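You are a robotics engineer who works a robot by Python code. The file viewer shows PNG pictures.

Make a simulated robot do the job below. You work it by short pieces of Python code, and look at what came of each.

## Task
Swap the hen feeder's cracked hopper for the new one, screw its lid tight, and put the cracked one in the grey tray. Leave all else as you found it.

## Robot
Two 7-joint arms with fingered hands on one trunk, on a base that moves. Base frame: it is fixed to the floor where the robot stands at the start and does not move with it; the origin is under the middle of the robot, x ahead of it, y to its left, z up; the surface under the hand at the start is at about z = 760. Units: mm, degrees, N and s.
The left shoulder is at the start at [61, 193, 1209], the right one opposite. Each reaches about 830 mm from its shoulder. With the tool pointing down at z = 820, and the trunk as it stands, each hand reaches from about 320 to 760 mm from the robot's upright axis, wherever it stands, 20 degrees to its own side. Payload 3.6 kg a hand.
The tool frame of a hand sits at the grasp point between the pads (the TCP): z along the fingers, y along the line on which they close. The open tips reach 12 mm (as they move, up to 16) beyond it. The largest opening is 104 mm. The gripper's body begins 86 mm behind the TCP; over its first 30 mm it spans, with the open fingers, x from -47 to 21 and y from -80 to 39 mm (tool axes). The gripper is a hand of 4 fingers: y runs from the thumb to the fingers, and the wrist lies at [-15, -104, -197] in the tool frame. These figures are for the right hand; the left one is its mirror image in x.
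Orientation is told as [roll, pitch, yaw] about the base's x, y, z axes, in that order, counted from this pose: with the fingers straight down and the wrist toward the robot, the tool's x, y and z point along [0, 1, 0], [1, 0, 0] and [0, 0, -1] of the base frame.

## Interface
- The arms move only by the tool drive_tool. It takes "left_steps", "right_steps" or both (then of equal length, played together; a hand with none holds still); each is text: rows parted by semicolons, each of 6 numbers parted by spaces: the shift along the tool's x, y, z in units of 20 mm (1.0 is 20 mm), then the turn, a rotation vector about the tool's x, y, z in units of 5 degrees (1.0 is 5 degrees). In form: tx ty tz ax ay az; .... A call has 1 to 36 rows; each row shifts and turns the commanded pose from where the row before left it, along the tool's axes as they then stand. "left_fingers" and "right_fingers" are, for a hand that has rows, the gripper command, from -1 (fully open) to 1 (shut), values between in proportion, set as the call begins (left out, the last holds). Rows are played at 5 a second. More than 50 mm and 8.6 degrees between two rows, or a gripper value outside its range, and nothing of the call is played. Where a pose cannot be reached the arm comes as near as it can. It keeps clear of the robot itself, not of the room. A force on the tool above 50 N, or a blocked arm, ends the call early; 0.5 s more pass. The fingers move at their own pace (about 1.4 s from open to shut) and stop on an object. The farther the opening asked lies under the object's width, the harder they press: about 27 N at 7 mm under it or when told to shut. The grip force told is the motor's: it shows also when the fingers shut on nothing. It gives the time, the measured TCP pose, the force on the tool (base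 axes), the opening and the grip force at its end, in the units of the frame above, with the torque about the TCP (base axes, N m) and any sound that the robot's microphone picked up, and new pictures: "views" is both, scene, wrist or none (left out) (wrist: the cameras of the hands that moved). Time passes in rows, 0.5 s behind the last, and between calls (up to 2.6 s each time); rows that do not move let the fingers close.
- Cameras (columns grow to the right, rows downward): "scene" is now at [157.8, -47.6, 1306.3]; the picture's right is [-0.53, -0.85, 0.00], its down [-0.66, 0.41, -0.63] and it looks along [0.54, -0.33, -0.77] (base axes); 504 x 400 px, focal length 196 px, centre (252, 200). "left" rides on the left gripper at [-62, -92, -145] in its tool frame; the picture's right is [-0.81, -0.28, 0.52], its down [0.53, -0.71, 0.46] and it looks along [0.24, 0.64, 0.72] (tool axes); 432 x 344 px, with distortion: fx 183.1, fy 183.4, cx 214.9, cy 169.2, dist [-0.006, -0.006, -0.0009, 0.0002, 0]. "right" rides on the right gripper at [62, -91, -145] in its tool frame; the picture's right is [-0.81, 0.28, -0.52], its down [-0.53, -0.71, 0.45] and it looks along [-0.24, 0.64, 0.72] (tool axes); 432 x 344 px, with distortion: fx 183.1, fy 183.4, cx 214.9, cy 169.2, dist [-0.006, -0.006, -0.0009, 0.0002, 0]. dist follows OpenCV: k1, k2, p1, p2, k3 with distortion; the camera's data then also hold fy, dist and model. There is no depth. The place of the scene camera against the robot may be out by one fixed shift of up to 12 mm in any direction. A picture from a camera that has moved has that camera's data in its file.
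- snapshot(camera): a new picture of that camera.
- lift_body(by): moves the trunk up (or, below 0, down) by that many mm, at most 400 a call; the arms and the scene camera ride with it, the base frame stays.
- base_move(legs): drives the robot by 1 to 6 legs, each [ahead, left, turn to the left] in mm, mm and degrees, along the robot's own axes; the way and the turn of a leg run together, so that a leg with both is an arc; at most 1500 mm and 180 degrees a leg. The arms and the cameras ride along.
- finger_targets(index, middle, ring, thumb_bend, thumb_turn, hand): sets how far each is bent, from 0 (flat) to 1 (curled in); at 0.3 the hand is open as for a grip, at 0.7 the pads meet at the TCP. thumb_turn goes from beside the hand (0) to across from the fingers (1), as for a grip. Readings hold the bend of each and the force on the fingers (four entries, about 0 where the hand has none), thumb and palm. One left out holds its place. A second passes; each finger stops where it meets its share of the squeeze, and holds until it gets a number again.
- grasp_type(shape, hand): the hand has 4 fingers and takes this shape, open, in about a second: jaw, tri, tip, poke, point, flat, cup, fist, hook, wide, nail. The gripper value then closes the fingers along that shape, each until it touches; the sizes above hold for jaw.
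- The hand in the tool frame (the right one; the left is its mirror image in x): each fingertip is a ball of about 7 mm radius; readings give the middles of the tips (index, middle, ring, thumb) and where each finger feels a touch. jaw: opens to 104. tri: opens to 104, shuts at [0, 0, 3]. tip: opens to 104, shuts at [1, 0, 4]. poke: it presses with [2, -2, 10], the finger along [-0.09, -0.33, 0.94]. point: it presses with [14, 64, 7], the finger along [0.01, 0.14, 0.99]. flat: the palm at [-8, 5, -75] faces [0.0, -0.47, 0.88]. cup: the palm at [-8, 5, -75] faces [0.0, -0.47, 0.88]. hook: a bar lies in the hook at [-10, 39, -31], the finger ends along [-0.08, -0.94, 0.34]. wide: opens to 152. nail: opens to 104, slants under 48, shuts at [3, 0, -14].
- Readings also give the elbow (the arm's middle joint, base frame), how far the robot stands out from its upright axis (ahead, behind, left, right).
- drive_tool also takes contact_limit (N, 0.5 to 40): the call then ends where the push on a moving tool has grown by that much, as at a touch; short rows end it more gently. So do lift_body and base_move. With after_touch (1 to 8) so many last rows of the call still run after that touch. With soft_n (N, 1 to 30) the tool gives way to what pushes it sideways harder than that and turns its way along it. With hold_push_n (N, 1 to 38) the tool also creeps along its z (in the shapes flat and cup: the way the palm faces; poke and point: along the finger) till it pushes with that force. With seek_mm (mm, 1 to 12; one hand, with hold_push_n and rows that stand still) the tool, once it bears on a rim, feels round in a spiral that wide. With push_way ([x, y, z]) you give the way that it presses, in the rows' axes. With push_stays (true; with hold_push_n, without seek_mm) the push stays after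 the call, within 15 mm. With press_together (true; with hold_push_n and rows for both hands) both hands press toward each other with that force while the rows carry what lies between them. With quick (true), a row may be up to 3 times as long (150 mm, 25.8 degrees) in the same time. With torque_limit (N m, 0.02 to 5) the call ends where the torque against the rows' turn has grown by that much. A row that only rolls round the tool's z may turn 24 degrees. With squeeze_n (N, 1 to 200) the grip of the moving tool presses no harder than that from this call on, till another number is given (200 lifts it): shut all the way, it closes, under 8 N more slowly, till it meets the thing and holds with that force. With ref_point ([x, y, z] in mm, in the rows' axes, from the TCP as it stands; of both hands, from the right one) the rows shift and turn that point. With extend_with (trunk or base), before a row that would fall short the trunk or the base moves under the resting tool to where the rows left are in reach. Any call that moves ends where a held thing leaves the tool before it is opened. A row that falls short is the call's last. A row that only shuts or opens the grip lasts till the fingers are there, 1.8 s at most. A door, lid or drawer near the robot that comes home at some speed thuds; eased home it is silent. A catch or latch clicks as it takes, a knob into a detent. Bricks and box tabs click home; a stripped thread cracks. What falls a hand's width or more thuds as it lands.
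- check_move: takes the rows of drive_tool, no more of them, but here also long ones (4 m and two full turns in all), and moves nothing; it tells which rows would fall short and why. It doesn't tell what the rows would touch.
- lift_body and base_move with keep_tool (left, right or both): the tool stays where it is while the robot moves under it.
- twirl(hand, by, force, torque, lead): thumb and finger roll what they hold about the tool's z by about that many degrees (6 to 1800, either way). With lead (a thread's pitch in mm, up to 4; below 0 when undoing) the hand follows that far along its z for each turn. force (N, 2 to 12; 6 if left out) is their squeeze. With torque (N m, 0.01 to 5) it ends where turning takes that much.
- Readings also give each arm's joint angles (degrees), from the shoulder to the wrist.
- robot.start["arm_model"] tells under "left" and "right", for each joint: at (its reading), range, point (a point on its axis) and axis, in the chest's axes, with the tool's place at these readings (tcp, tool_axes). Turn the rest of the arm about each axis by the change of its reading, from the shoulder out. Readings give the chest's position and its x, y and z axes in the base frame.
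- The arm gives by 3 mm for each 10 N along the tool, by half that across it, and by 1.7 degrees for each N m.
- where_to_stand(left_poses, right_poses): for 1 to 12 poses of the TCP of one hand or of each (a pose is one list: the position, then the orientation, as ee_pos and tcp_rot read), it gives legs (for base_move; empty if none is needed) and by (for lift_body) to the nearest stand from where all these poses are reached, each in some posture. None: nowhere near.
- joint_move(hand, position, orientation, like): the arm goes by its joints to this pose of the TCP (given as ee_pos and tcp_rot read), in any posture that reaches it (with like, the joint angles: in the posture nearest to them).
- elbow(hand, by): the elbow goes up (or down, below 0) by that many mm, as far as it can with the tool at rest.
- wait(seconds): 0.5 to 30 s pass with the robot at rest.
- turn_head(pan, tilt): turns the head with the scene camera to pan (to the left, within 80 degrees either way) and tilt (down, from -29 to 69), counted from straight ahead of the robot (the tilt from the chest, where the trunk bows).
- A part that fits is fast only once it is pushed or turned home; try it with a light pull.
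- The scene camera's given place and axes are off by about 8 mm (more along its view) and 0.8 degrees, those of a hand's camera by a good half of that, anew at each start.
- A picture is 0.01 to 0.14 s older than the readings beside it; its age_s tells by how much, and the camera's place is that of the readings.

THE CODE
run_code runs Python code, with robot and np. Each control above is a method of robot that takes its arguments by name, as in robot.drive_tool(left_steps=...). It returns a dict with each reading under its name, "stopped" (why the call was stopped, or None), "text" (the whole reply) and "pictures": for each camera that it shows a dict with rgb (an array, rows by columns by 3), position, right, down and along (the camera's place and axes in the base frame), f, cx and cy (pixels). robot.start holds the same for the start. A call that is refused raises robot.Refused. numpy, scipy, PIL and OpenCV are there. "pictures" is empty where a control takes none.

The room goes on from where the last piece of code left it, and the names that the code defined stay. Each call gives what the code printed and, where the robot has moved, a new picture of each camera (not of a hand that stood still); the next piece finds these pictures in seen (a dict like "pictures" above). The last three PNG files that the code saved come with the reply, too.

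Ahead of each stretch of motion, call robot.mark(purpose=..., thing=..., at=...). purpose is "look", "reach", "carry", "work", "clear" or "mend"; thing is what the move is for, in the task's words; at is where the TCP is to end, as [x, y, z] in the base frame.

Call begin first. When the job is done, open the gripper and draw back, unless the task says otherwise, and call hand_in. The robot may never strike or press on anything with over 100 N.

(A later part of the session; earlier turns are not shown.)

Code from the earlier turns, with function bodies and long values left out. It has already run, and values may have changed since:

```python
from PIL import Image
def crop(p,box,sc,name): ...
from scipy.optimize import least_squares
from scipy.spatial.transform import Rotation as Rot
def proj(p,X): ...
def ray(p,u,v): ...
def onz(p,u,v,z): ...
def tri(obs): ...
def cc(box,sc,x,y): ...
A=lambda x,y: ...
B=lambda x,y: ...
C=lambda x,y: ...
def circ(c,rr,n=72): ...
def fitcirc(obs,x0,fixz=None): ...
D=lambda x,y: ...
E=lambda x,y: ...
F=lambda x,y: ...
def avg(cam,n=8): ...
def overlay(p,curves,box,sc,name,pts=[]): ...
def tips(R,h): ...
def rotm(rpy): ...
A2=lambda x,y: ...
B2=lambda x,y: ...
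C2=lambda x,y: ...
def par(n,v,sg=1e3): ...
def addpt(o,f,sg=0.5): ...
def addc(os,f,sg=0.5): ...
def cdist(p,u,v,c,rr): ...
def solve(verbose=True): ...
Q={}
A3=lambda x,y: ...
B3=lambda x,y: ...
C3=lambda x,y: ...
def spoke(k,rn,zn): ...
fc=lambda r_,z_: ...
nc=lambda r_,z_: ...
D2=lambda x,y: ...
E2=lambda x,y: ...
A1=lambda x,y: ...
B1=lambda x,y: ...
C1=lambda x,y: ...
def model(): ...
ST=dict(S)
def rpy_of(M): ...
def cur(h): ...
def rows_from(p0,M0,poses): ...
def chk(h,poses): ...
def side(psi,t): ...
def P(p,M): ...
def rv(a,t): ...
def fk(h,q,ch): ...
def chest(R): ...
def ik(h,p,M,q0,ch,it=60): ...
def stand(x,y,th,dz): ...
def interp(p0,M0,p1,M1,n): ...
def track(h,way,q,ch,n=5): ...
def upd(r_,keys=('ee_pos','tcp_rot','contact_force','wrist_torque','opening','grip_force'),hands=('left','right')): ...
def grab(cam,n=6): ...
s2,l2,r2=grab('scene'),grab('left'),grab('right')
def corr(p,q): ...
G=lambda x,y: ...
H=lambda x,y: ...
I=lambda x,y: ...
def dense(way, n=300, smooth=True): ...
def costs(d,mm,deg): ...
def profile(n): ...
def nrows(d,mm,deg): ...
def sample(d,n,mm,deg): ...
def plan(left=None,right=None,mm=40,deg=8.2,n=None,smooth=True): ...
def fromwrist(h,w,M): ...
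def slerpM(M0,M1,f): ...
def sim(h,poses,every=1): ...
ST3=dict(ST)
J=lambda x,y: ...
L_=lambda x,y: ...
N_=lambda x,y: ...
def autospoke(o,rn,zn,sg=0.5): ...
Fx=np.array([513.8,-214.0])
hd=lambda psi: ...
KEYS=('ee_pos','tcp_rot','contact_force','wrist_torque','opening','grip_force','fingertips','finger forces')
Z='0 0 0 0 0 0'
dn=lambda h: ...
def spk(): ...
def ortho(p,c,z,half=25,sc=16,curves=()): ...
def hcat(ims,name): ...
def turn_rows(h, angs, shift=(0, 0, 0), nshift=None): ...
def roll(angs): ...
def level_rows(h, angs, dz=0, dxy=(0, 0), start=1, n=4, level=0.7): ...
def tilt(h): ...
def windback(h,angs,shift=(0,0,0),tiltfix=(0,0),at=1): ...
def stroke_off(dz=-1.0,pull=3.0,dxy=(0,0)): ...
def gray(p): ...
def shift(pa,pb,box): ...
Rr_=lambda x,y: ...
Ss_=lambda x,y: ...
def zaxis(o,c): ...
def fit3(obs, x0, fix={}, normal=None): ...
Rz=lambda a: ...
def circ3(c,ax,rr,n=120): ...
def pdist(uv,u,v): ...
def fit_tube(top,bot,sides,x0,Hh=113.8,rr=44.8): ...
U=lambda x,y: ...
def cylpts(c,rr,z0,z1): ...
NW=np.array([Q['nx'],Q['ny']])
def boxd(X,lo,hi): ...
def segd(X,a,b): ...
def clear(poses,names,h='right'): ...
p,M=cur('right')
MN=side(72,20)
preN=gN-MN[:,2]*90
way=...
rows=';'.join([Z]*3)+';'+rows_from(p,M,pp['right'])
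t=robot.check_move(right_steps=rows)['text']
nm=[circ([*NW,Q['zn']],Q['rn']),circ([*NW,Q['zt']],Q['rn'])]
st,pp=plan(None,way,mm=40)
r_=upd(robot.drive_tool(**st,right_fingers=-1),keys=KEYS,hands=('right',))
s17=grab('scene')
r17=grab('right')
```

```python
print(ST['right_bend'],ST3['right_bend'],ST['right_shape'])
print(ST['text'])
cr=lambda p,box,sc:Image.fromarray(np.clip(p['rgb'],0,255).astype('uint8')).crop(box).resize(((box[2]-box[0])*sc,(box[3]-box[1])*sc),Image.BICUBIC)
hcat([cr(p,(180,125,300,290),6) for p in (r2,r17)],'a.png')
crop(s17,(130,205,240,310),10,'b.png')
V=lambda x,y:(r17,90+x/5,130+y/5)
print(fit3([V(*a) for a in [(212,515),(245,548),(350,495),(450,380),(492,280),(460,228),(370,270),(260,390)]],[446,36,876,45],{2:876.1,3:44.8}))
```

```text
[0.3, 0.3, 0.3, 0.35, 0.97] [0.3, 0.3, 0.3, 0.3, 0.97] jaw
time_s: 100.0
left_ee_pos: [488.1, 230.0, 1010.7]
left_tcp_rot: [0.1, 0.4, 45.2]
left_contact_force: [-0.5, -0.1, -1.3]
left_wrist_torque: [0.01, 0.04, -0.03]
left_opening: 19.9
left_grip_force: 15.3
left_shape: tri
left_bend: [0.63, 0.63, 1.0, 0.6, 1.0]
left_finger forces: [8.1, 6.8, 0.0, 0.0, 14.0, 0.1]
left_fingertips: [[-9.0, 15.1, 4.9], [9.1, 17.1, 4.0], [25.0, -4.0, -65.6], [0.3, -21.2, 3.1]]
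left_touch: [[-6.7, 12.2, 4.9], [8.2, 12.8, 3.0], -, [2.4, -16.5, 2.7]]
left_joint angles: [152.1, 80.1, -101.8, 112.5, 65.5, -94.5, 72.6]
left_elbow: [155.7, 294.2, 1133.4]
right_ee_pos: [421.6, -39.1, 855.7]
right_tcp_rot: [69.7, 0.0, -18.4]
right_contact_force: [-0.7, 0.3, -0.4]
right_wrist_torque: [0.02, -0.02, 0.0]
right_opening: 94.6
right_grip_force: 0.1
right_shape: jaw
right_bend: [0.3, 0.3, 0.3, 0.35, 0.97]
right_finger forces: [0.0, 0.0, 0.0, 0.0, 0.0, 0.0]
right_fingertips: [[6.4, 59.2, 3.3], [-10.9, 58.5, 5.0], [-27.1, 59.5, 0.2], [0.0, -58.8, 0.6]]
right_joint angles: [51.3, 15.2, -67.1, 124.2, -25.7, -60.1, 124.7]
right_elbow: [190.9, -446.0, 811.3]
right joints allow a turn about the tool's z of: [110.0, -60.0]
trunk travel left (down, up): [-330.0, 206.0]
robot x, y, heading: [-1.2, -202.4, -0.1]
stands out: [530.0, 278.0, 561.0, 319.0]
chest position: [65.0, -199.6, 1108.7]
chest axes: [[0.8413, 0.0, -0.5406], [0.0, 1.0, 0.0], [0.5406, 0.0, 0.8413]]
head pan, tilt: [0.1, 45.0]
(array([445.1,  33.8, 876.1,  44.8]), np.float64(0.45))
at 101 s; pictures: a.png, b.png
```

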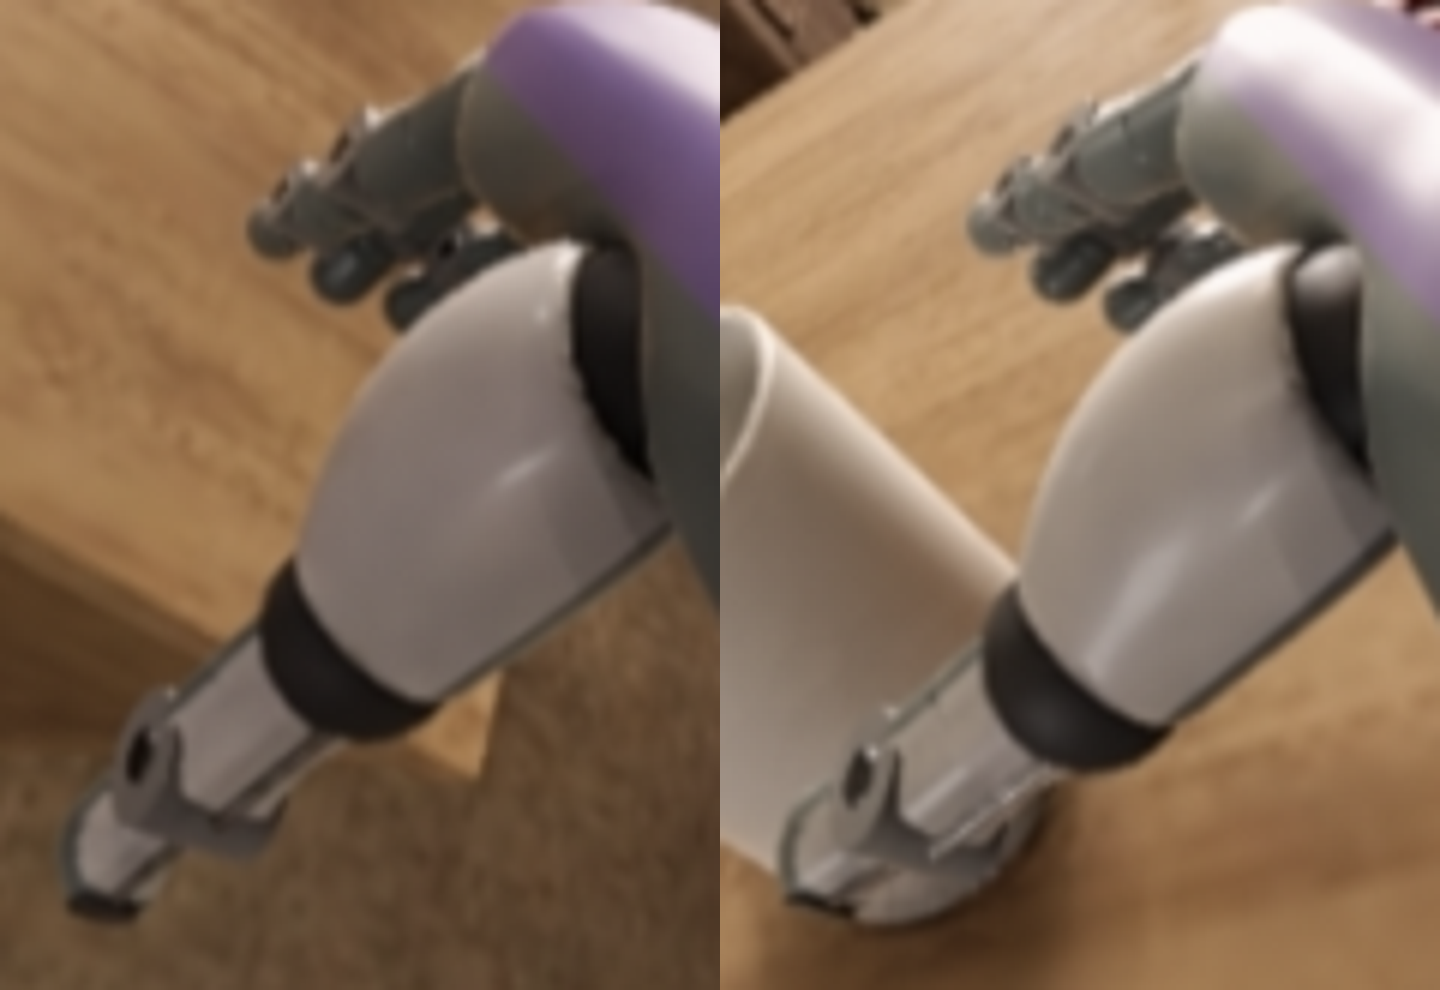

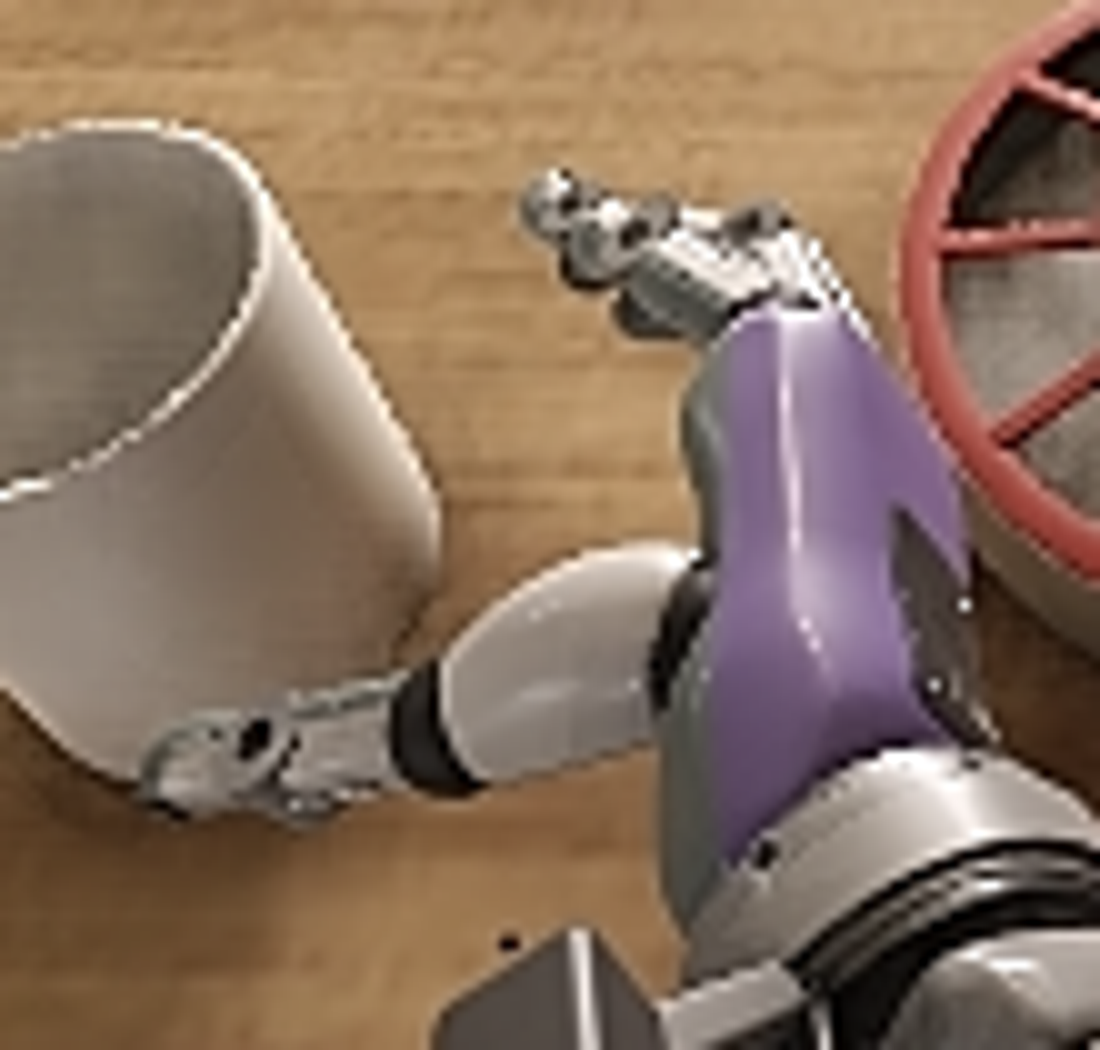

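```python
NW=np.array([445.5,35.0]); gN=np.array([*NW,828.5])+3*hd(72)
robot.mark(purpose='reach',thing='the new hopper',at=list(gN))
st,pp=plan(None,[(gN-MN[:,2]*55,MN),(gN,MN)],mm=18)
r_=upd(robot.drive_tool(**st),keys=KEYS,hands=('right',))
if r_['stopped'] is None and np.linalg.norm(r_['right_contact_force'])<3:
    r_=upd(robot.drive_tool(right_steps=Z,right_fingers=1),keys=KEYS+('bend',),hands=('right',))
s18=grab('scene'); r18=grab('right'); l18=grab('left'); ST18=dict(ST)
overlay(corr(s18,Q),nm,(80,195,240,320),7,'a.png',tips(ST,'right'))
overlay(corr(r18,Q),nm,(120,110,340,310),5,'b.png')
```

```text
t 103.0 stopped: None
  right {'ee_pos': [447.3, 38.7, 829.7], 'tcp_rot': [70.3, 0.2, -18.0], 'contact_force': [0.3, 0.3, 1.0], 'wrist_torque': [0.0, -0.01, 0.04], 'opening': 94.6, 'grip_force': 0.1, 'fingertips': [[6.4, 59.2, 3.3], [-10.9, 58.5, 5.0], [-27.1, 59.5, 0.2], [0.0, -58.8, 0.6]], 'finger forces': [0.0, 0.0, 0.1, 0.1, 0.0, 0.0]}
  | right joints allow a turn about the tool's z of: [70.0, -300.0]
t 104.0 stopped: None
  right {'ee_pos': [446.8, 38.3, 828.9], 'tcp_rot': [70.2, 0.2, -18.0], 'contact_force': [0.2, 0.2, -0.5], 'wrist_torque': [-0.02, -0.02, 0.03], 'opening': 83.5, 'grip_force': 27.1, 'fingertips': [[5.9, 49.3, 4.9], [-10.6, 50.4, 3.9], [-27.5, 48.8, -0.7], [0.4, -49.7, 2.7]], 'finger forces': [7.9, 2.0, 3.0, 0.0, 12.9, 0.0], 'bend': [0.38, 0.37, 0.39, 0.39, 0.98]}
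  | right joints allow a turn about the tool's z of: [70.0, -300.0]
at 104 s; pictures: scene, right, a.png, b.png
```

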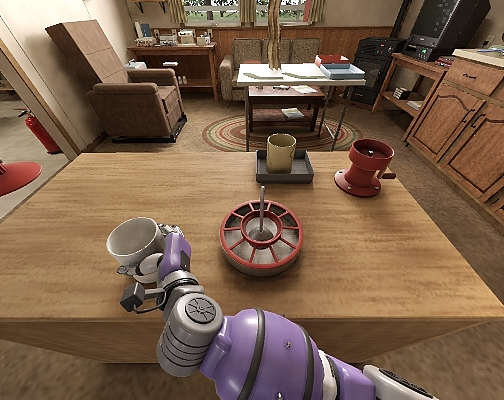

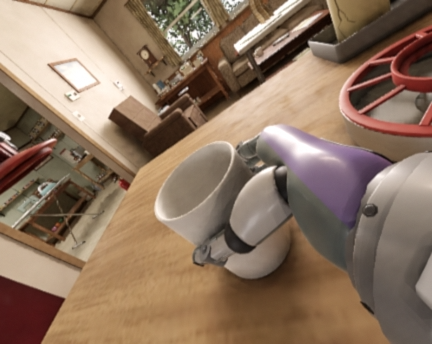

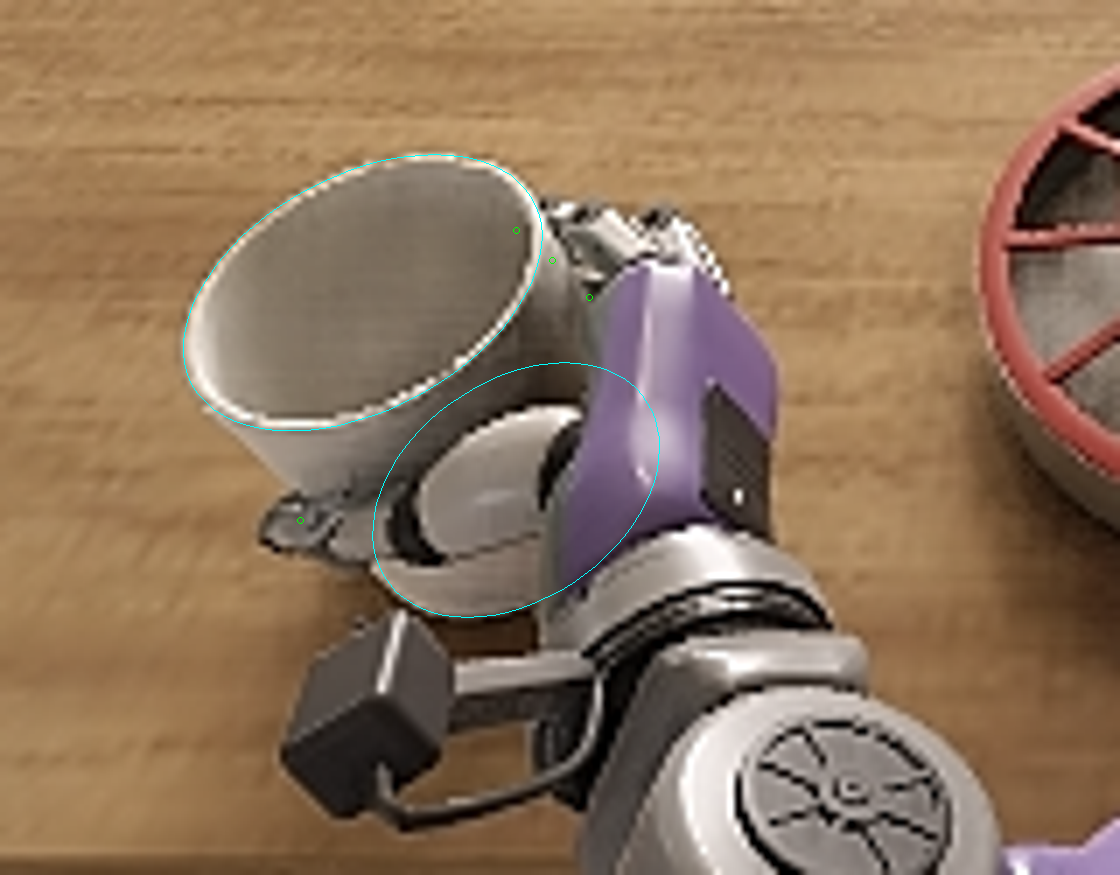

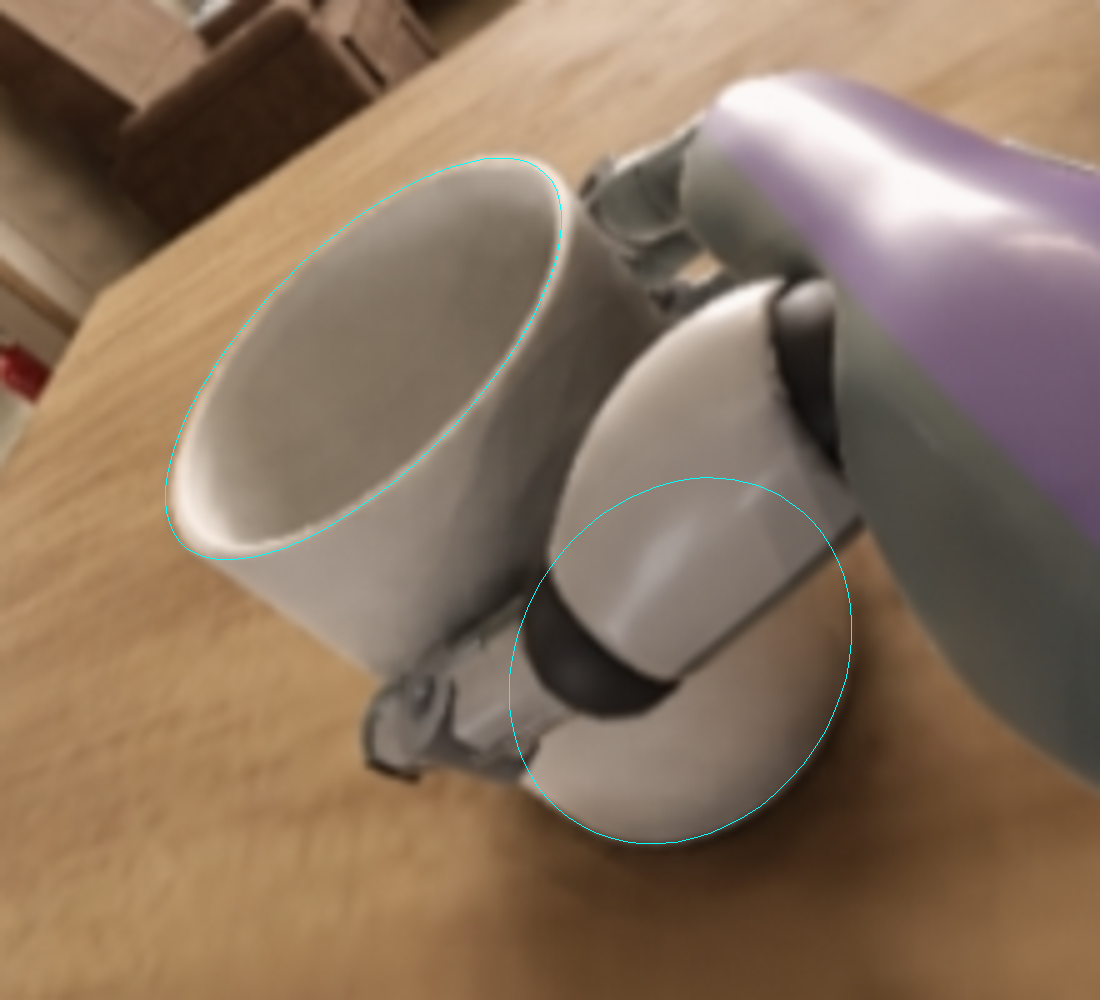

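```python
p,M=cur('right'); M60=Rz(-12)@M
gF=np.array([*Fx,900.])+3*hd(60)
way=[(p+[0,0,25],M),([455,10,930],M),([478,-70,1010],Rz(-3)@M),([503,-160,1032],Rz(-8)@M),([gF[0],gF[1]+5,1012],M60),([gF[0],gF[1],960],M60),(gF,M60)]
_,pp=plan(None,way,mm=32); clear(pp['right'],['rod','pan'])
mind=1e9
for pq,Mq in zip(*[(dense([cur('right')]+pp['right'],smooth=False)[0]),(dense([cur('right')]+pp['right'],smooth=False)[1].as_matrix())]):
    foot=pq-[0,0,67]; d=np.linalg.norm(foot[:2]-Fx); gap=np.hypot(max(0,abs(d-43)-8),max(0,foot[2]-936)); mind=min(mind,gap)
print('least gap tube to rod',mind)
st={'right_steps':rows_from(p,M,pp['right'])}
t=robot.check_move(**st)['text']; print(t)
if t.startswith('every row') and mind>12:
    robot.mark(purpose='carry',thing='the new hopper onto the feeder',at=list(gF))
    r_=upd(robot.drive_tool(**st),keys=KEYS,hands=('right',))
    s19=grab('scene'); r19=grab('right'); ST19=dict(ST)
    crop(s19,(210,160,320,285),10,'a.png'); crop(r19,(135,125,335,344),6,'b.png')
```

```text
1 [447.  38. 843.] [ 53.   1. -66. 107. -28. -55. 124.] 0.0 {'rod': 118, 'pan': 42}
2 [447.  37. 869.] [ 53.  -0. -65. 111. -25. -59. 120.] 0.0 {'rod': 116, 'pan': 65}
3 [450.  27. 899.] [ 55.  -0. -63. 115. -21. -63. 116.] 0.0 {'rod': 106, 'pan': 82}
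4 [454.  12. 926.] [ 57.   0. -60. 119. -17. -67. 113.] 0.0 {'rod': 92, 'pan': 101}
5 [459.  -4. 952.] [ 59.   0. -58. 123. -14. -72. 111.] 0.0 {'rod': 78, 'pan': 119}
6 [465. -24. 976.] [ 62.   1. -55. 127. -10. -76. 109.] 0.0 {'rod': 71, 'pan': 123}
7 [471. -47. 996.] [ 64.   2. -51. 130.  -7. -80. 107.] 0.0 {'rod': 71, 'pan': 126}
8 [ 479.  -73. 1011.] [ 65.   5. -47. 133.  -3. -82. 106.] 0.0 {'rod': 64, 'pan': 131}
9 [ 487. -101. 1022.] [ 66.   7. -43. 135.   1. -84. 106.] 0.0 {'rod': 63, 'pan': 138}
10 [ 495. -131. 1029.] [ 66.  10. -39. 137.   4. -85. 105.] 0.0 {'rod': 62, 'pan': 149}
11 [ 503. -161. 1032.] [ 66.  14. -35. 139.   8. -85. 105.] 0.0 {'rod': 58, 'pan': 162}
12 [ 511. -190. 1025.] [ 63.  18. -31. 140.   9. -83. 104.] 0.0 {'rod': 53, 'pan': 160}
13 [ 515. -208. 1003.] [ 58.  20. -29. 140.   8. -78. 104.] 0.0 {'rod': 47, 'pan': 138}
14 [ 515. -211.  972.] [ 52.  22. -30. 139.   5. -71. 104.] 0.0 {'rod': 45, 'pan': 107}
15 [ 515. -211.  941.] [ 46.  22. -30. 137.   2. -65. 103.] 0.0 {'rod': 45, 'pan': 76}
16 [ 515. -211.  914.] [ 42.  22. -30. 134.   0. -59. 103.] 0.0 {'rod': 45, 'pan': 49}
17 [ 515. -211.  900.] [ 40.  22. -29. 133.  -1. -56. 102.] 0.0 {'rod': 45, 'pan': 35}
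least gap tube to rod 22.314666922421633
every row is in reach
right fingertips at the last pose, as now bent (base frame): [[561.0, -230.0, 906.0], [559.0, -236.0, 890.0], [553.0, -243.0, 876.0], [474.0, -183.0, 901.0]]
t 107.9 stopped: None
  right {'ee_pos': [515.2, -211.8, 900.1], 'tcp_rot': [70.2, 0.1, -29.8], 'contact_force': [0.2, 0.4, -1.2], 'wrist_torque': [0.02, 0.01, -0.03], 'opening': 79.2, 'grip_force': 27.0, 'fingertips': [[5.9, 49.3, 4.9], [-10.6, 50.4, 3.9], [-27.4, 49.3, 0.4], [0.2, -47.1, 2.1]], 'finger forces': [19.4, 6.6, 4.9, 0.0, 30.7, 0.1]}
  | right joints allow a turn about the tool's z of: [100.0, -330.0]
at 108 s; pictures: scene, right, a.png, b.png
```

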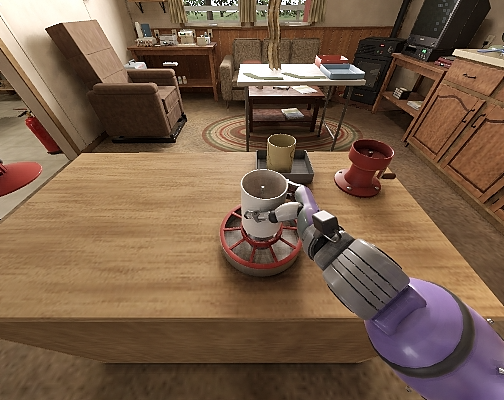

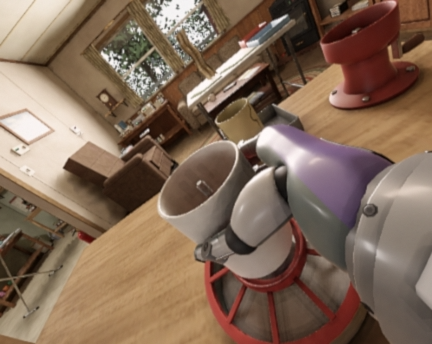

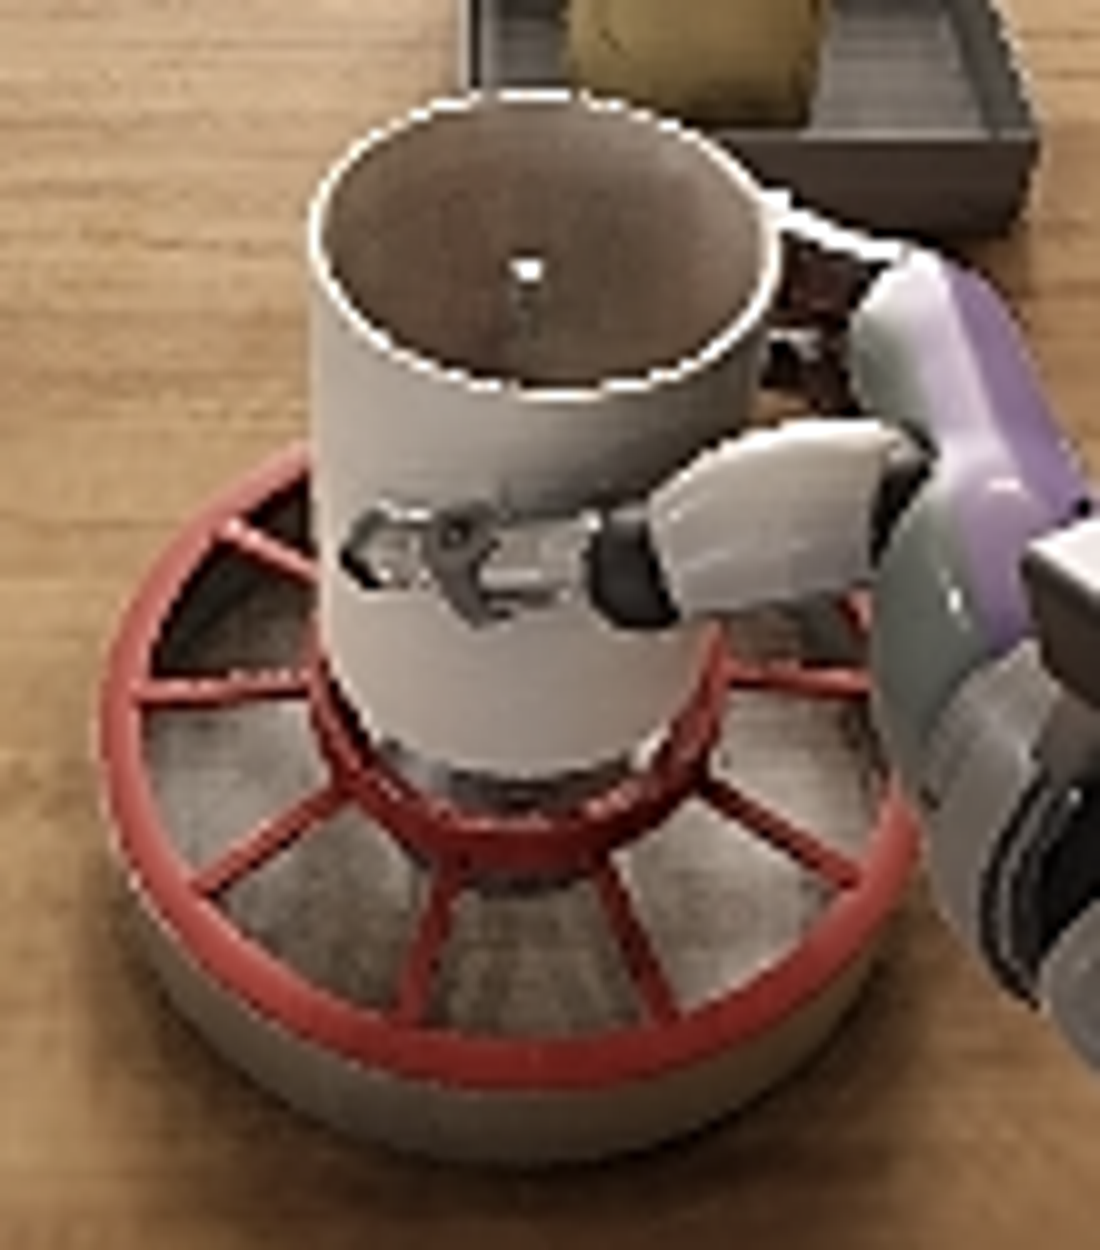

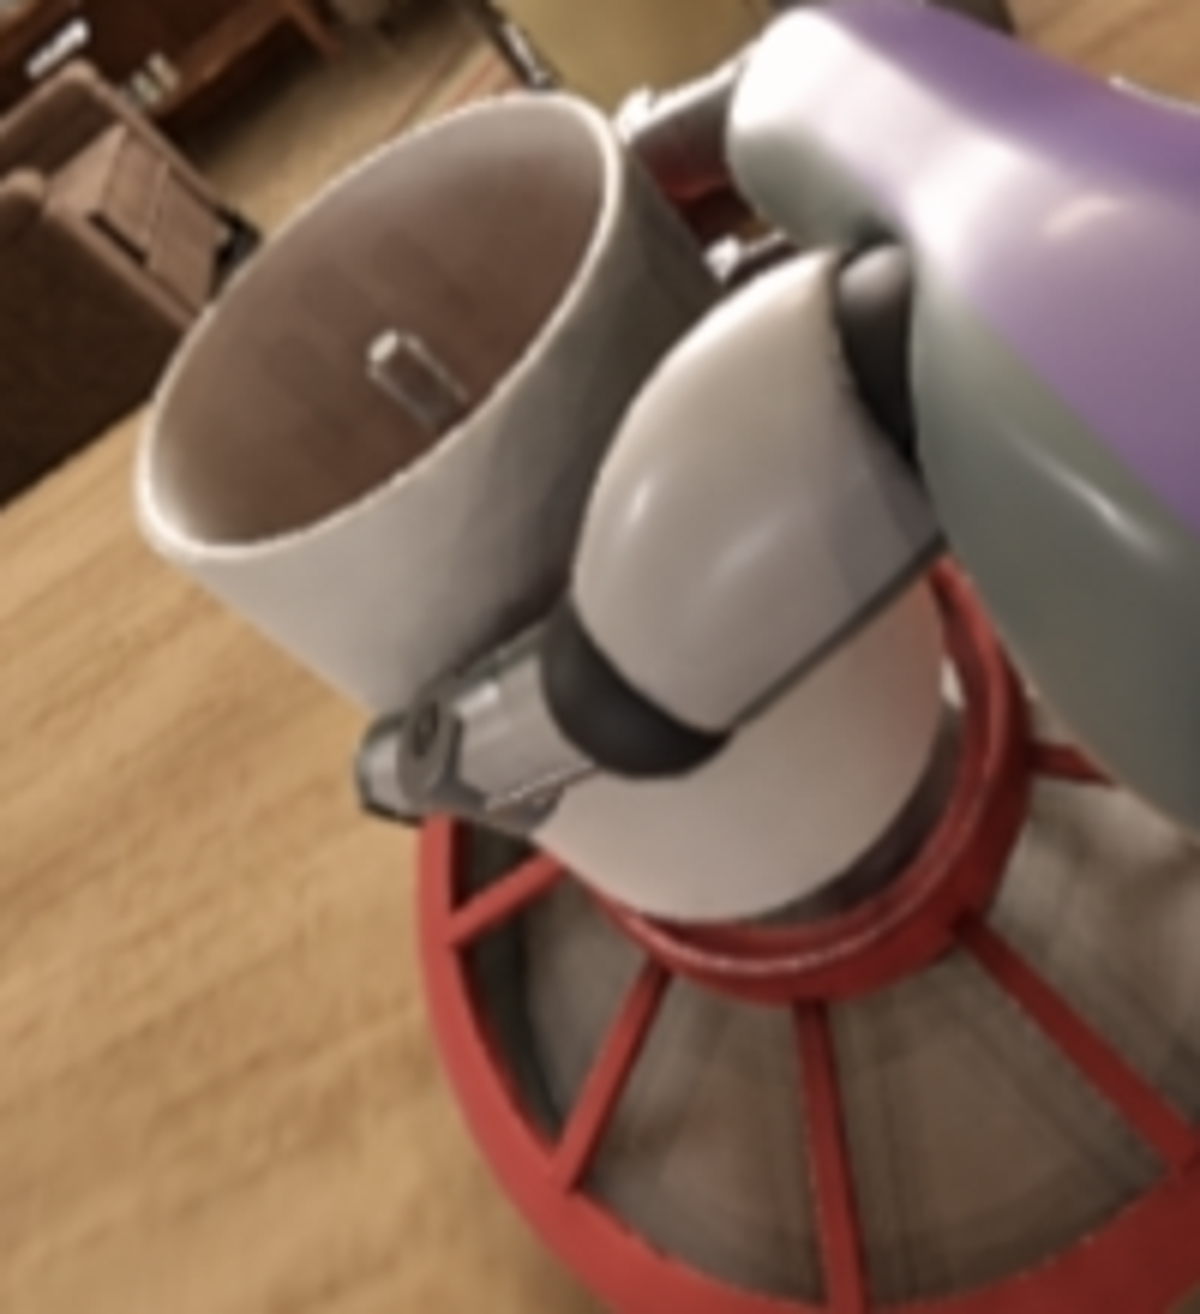

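```python
def lock(p,pts,circs=(),st=2.0,sw=0.3):
    # refine one picture's pose against the feeder's known features
    def mk(x):
        o=dict(p); M=np.stack([p['right'],p['down'],p['along']],1); R_=Rot.from_rotvec(np.radians(x[3:])).as_matrix()
        o['position']=p['position']+x[:3]; o['right'],o['down'],o['along']=(R_@M).T; return o
    def res(x):
        pc=corr(mk(x),Q); out=[]
        for (u,v),X in pts: out+=list((proj(pc,X)[0]-[u,v])/0.5)
        for (u,v),c_,rr in circs: out.append(cdist(pc,u,v,np.array(c_),rr)/0.6)
        return np.r_[out,x[:3]/st,x[3:]/sw]
    o=least_squares(res,np.zeros(6)); print('lock',o.x.round(2),'rms',np.sqrt(np.mean(o.fun**2)).round(2)); return mk(o.x)
def nearspoke(p,uv,rn,zn):
    X=onz(corr(p,Q),*uv,Q[zn]); a=np.degrees(np.arctan2(X[1]-Q['fy'],X[0]-Q['fx'])); return (uv,spoke(int(round((a-Q['a0'])/36)),rn,zn)(Q))
a_=lambda x,y:(210+x/10,160+y/10); b_=lambda x,y:(135+x/6,125+y/6)
ROD=[*Fx,935.]
s19k=lock(s19,[nearspoke(s19,a_(*q),'rs','zs') for q in [(222,530),(137,693),(197,885),(408,1020),(662,1018),(855,878)]]+[nearspoke(s19,a_(*q),'ri','zi') for q in [(310,683),(345,790),(445,868),(605,866),(697,786),(728,675)]]+[(a_(528,268),ROD)],[(a_(*q),[*Fx,Q['zrim']],Q['rrim']) for q in [(98,730),(180,540),(200,955),(530,1090),(850,958)]])
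r19k=lock(r19,[nearspoke(r19,b_(*q),'rs','zs') for q in [(455,932),(565,1178),(848,1303),(1192,1160)]]+[nearspoke(r19,b_(*q),'ri','zi') for q in [(660,968),(810,1003),(962,925),(1032,757)]]+[(b_(386,349),ROD)],[(b_(*q),[*Fx,Q['zrim']],Q['rrim']) for q in [(417,900),(460,1120),(570,1280)]])
top=[(s19k,*a_(*q)) for q in [(307,235),(370,135),(535,88),(710,135),(783,230),(720,345),(565,402),(400,362)]]+[(r19k,*b_(*q)) for q in [(136,490),(160,548),(215,562),(380,495),(520,365),(600,240),(620,165),(550,94),(430,122),(300,212),(185,350)]]
bot=[(s19k,*a_(*q)) for q in [(530,780),(420,755),(630,745),(345,690),(700,665)]]+[(r19k,*b_(*q)) for q in [(610,895),(700,921),(800,900),(890,820),(940,710),(938,620)]]
sides=[(s19k,*a_(*q)) for q in [(309,350),(317,570),(762,380)]]+[(r19k,*b_(*q)) for q in [(220,600),(350,700),(545,848),(660,195),(710,268)]]
b19,ax19=fit_tube(top,bot,sides,[514,-214,833,0,0])
fit_tube([t for t in top if t[0] is r19k],[t for t in bot if t[0] is r19k],[t for t in sides if t[0] is r19k],[514,-214,833,0,0])
print('collar top',fit3([(r19k,*b_(*q)) for q in [(640,935),(700,962),(780,967),(880,925),(960,840),(1000,740),(990,640)]]+[(s19k,*a_(*q)) for q in [(410,803),(520,827),(620,805),(690,740),(350,745)]],[514,-214,817,49]))
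cv=[circ3(b19,ax19,44.8),circ3(b19+113.8*ax19,ax19,44.8)]+spk()
overlay(corr(s19k,Q),cv,(210,160,320,285),8,'a.png',[ROD]); overlay(corr(r19k,Q),cv,(135,125,335,344),5,'b.png',[ROD])
```

```text
lock [-0.06  0.09 -1.38  0.22 -0.06 -0.31] rms 0.96
lock [-0.13  1.38 -1.65  0.53  0.01 -0.62] rms 1.4
foot [ 514.1 -212.7  830.9] top [ 515.3 -216.   944.7] lean x,y [ 0.64 -1.67] rms 0.42
foot [ 514.  -212.6  830.8] top [ 515.4 -216.   944.5] lean x,y [ 0.71 -1.68] rms 0.33
collar top (array([ 513.7, -214.2,  818.4,   48.2]), np.float64(0.41))
at 108 s; pictures: a.png, b.png
```

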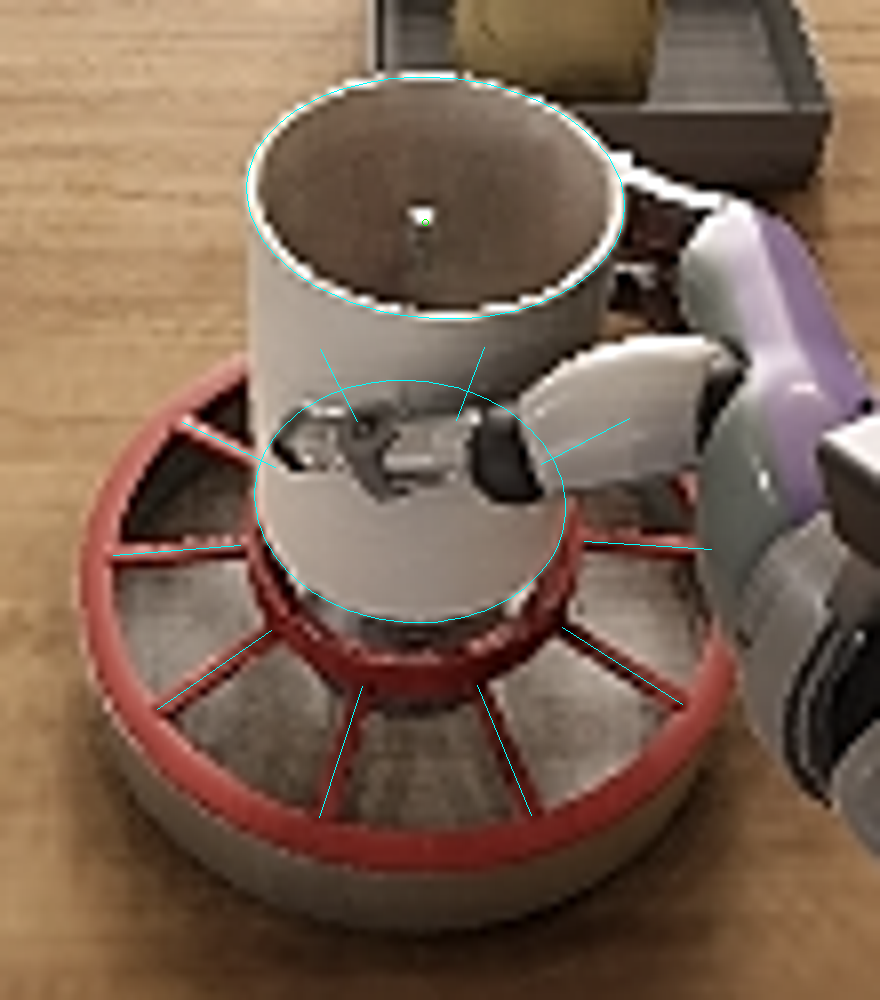

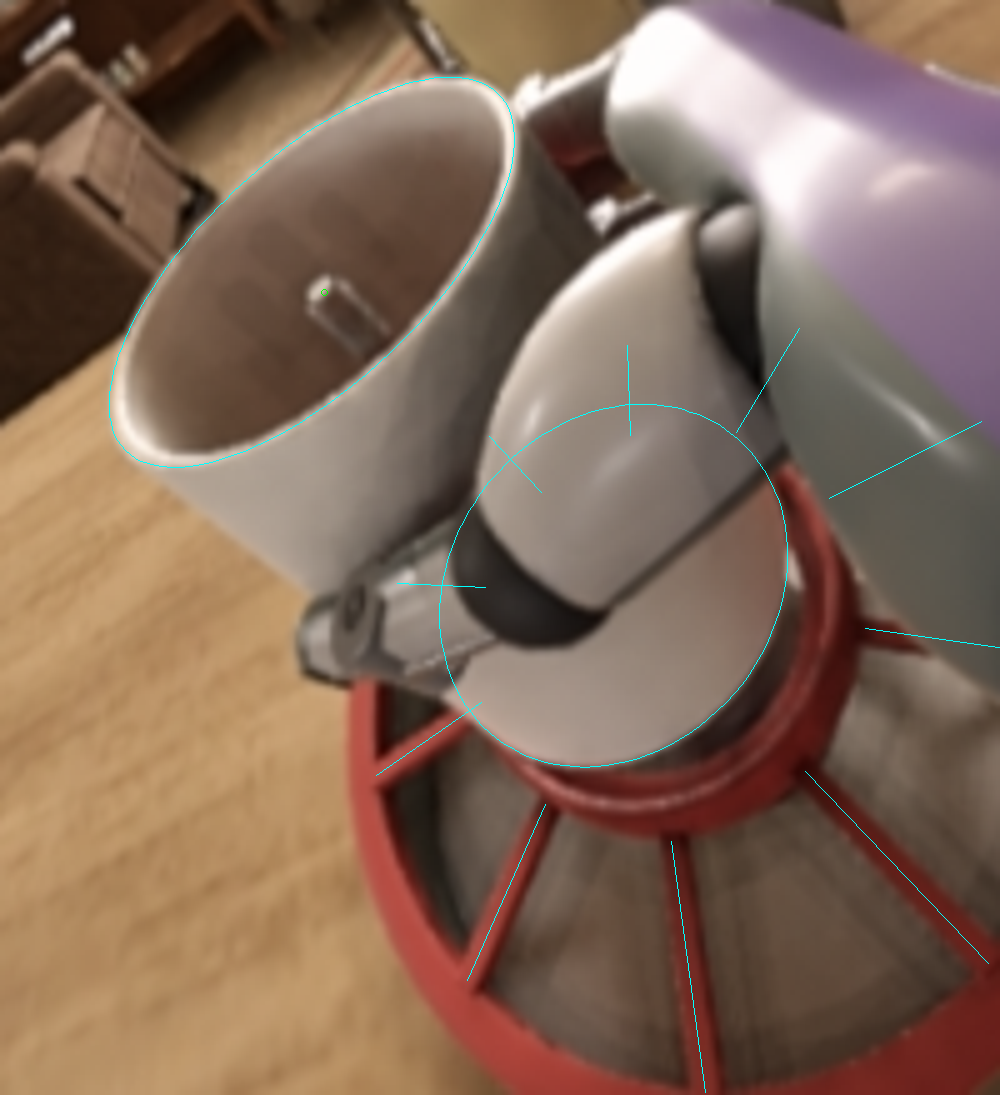

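```python
p,M=cur('right'); w=np.cross(ax19,[0,0,1.])*0.85
poses=[]
for dz,f in [(2.5,.5),(5,1),(9,1),(13,1),(17,1),(20,1),(23,1),(25,1),(27,1),(29,1),(31,1)]:
    R_=Rot.from_rotvec(w*f).as_matrix(); poses.append((b19+R_@(p-b19)+np.array([-0.4*f,-1.4*f,-dz]),R_@M))
robot.mark(purpose='carry',thing='the new hopper into the collar',at=list(poses[7][0]))
r_=upd(robot.drive_tool(right_steps=rows_from(p,M,poses),contact_limit=5),keys=KEYS,hands=('right',))
s20=grab('scene'); r20=grab('right'); ST20=dict(ST)
cv=[circ([*Fx,919],44.8),circ([*Fx,818.4],48.2)]
overlay(corr(s20,Q),cv,(210,160,320,285),9,'a.png',[ROD]); overlay(corr(r20,Q),cv,(135,125,335,344),6,'b.png',[ROD])
```

```text
t 110.7 stopped: stopped in row 11 (right hand): the force on the tool changed by as much as was asked; the commanded pose now lies on the row's line, as far along as the tool got
  right {'ee_pos': [514.7, -211.0, 875.5], 'tcp_rot': [69.1, -1.0, -30.0], 'contact_force': [0.6, -0.7, 0.1], 'wrist_torque': [-0.02, 0.06, 0.03], 'opening': 78.3, 'grip_force': 26.8, 'fingertips': [[7.1, 48.8, 3.2], [-10.6, 50.4, 3.9], [-27.8, 48.8, 0.2], [0.9, -46.7, 3.2]], 'finger forces': [19.5, 6.8, 4.5, 0.0, 30.2, 0.0]}
  | right joints allow a turn about the tool's z of: [100.0, -320.0]
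  | stopped in row 11 (right hand): the force on the tool changed by as much as was asked; the commanded pose now lies on the row's line, as far along as the tool got
at 111 s; pictures: scene, right, a.png, b.png
```

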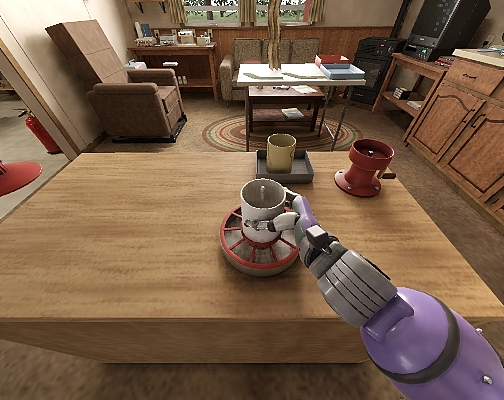

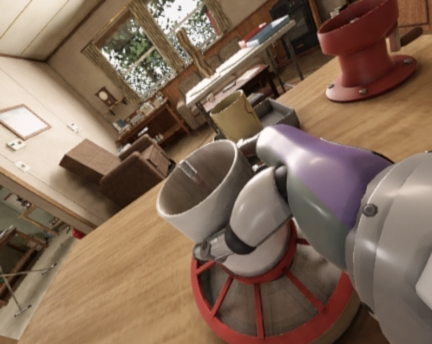

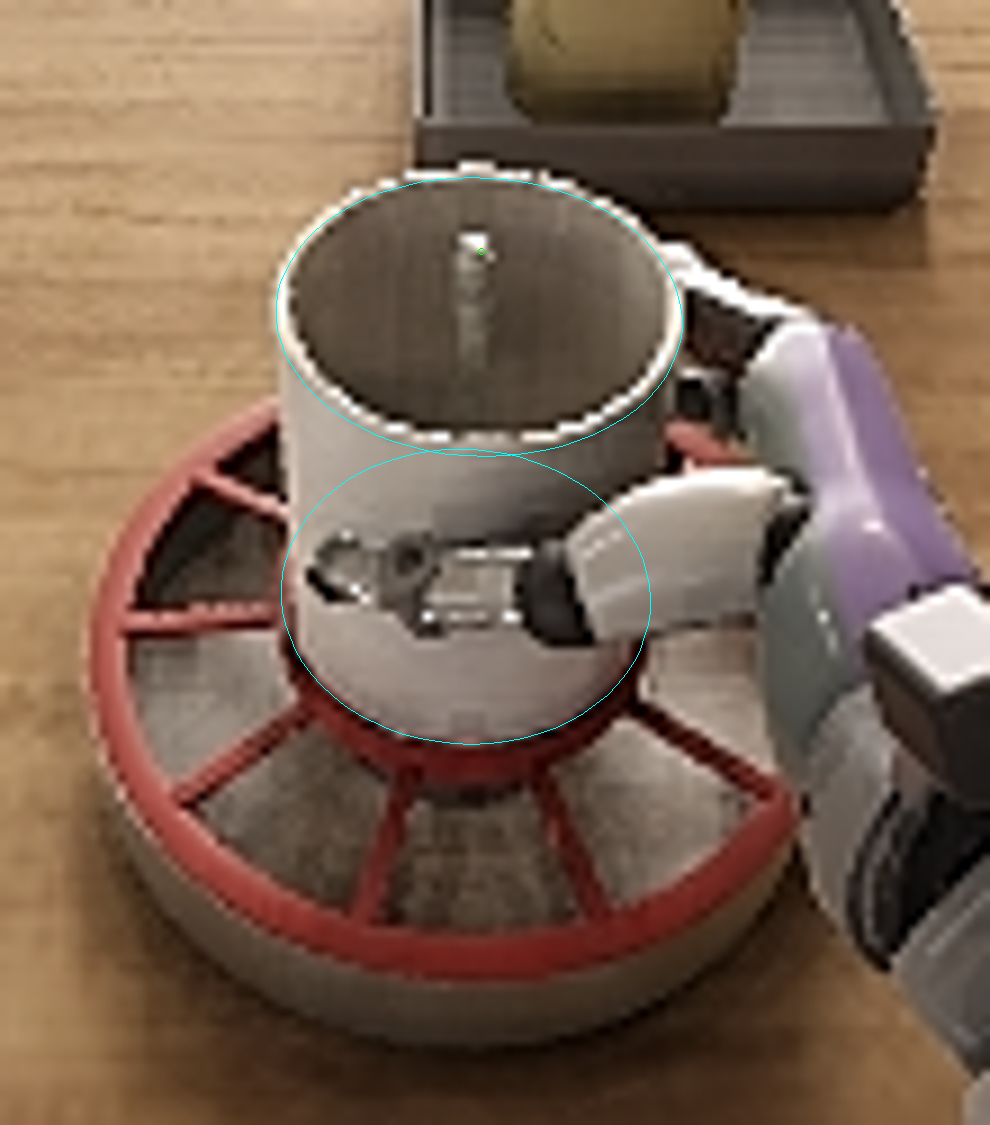

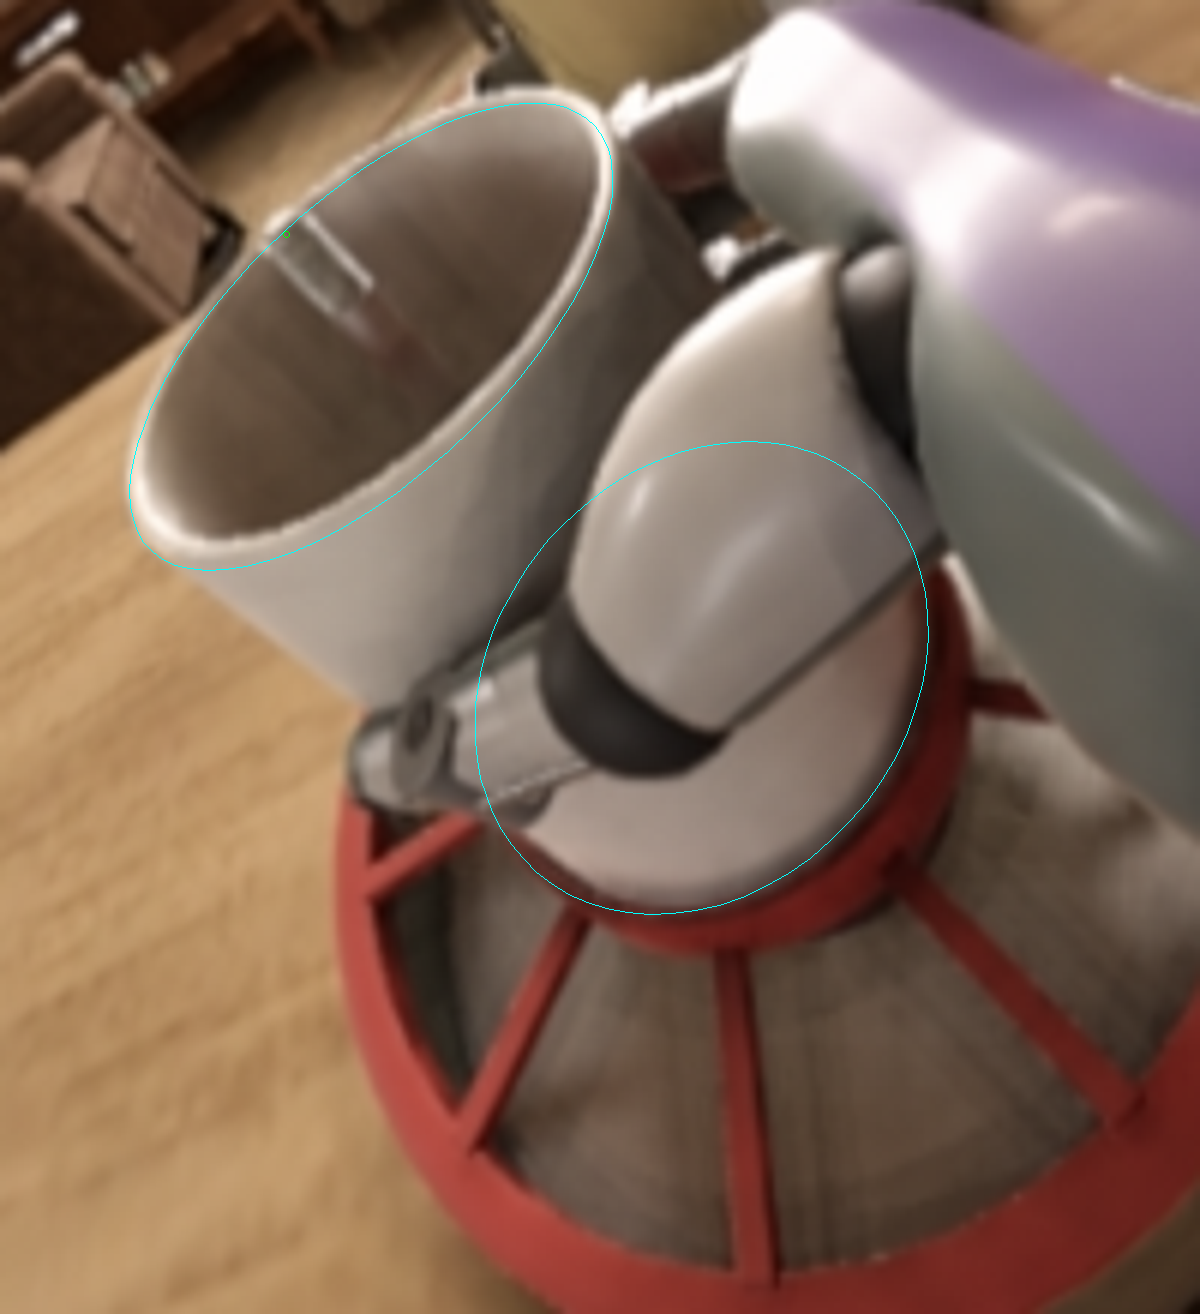

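```python
robot.mark(purpose='work',thing='press the new hopper home and hold it',at=list(cur('right')[0]))
r_=upd(robot.drive_tool(right_steps=';'.join([Z]*4),hold_push_n=12,push_way=dn('right'),push_stays=True),keys=KEYS,hands=('right',))
s21=grab('scene',10); r21=grab('right',10); ST21=dict(ST)
crop(s21,(210,160,320,285),10,'a.png'); crop(r21,(135,125,335,344),6,'b.png')
```

```text
t 111.8 stopped: None
  right {'ee_pos': [514.9, -211.0, 873.6], 'tcp_rot': [69.5, -1.3, -29.9], 'contact_force': [1.7, 0.9, 11.1], 'wrist_torque': [-0.06, 0.11, 0.06], 'opening': 78.3, 'grip_force': 26.9, 'fingertips': [[8.2, 49.5, 2.7], [-10.1, 50.1, 4.3], [-27.8, 48.8, 0.2], [2.0, -46.5, 4.0]], 'finger forces': [19.6, 6.7, 4.7, 0.1, 29.7, 0.0]}
  | right joints allow a turn about the tool's z of: [110.0, -320.0]
at 112 s; pictures: scene, a.png, b.png
```

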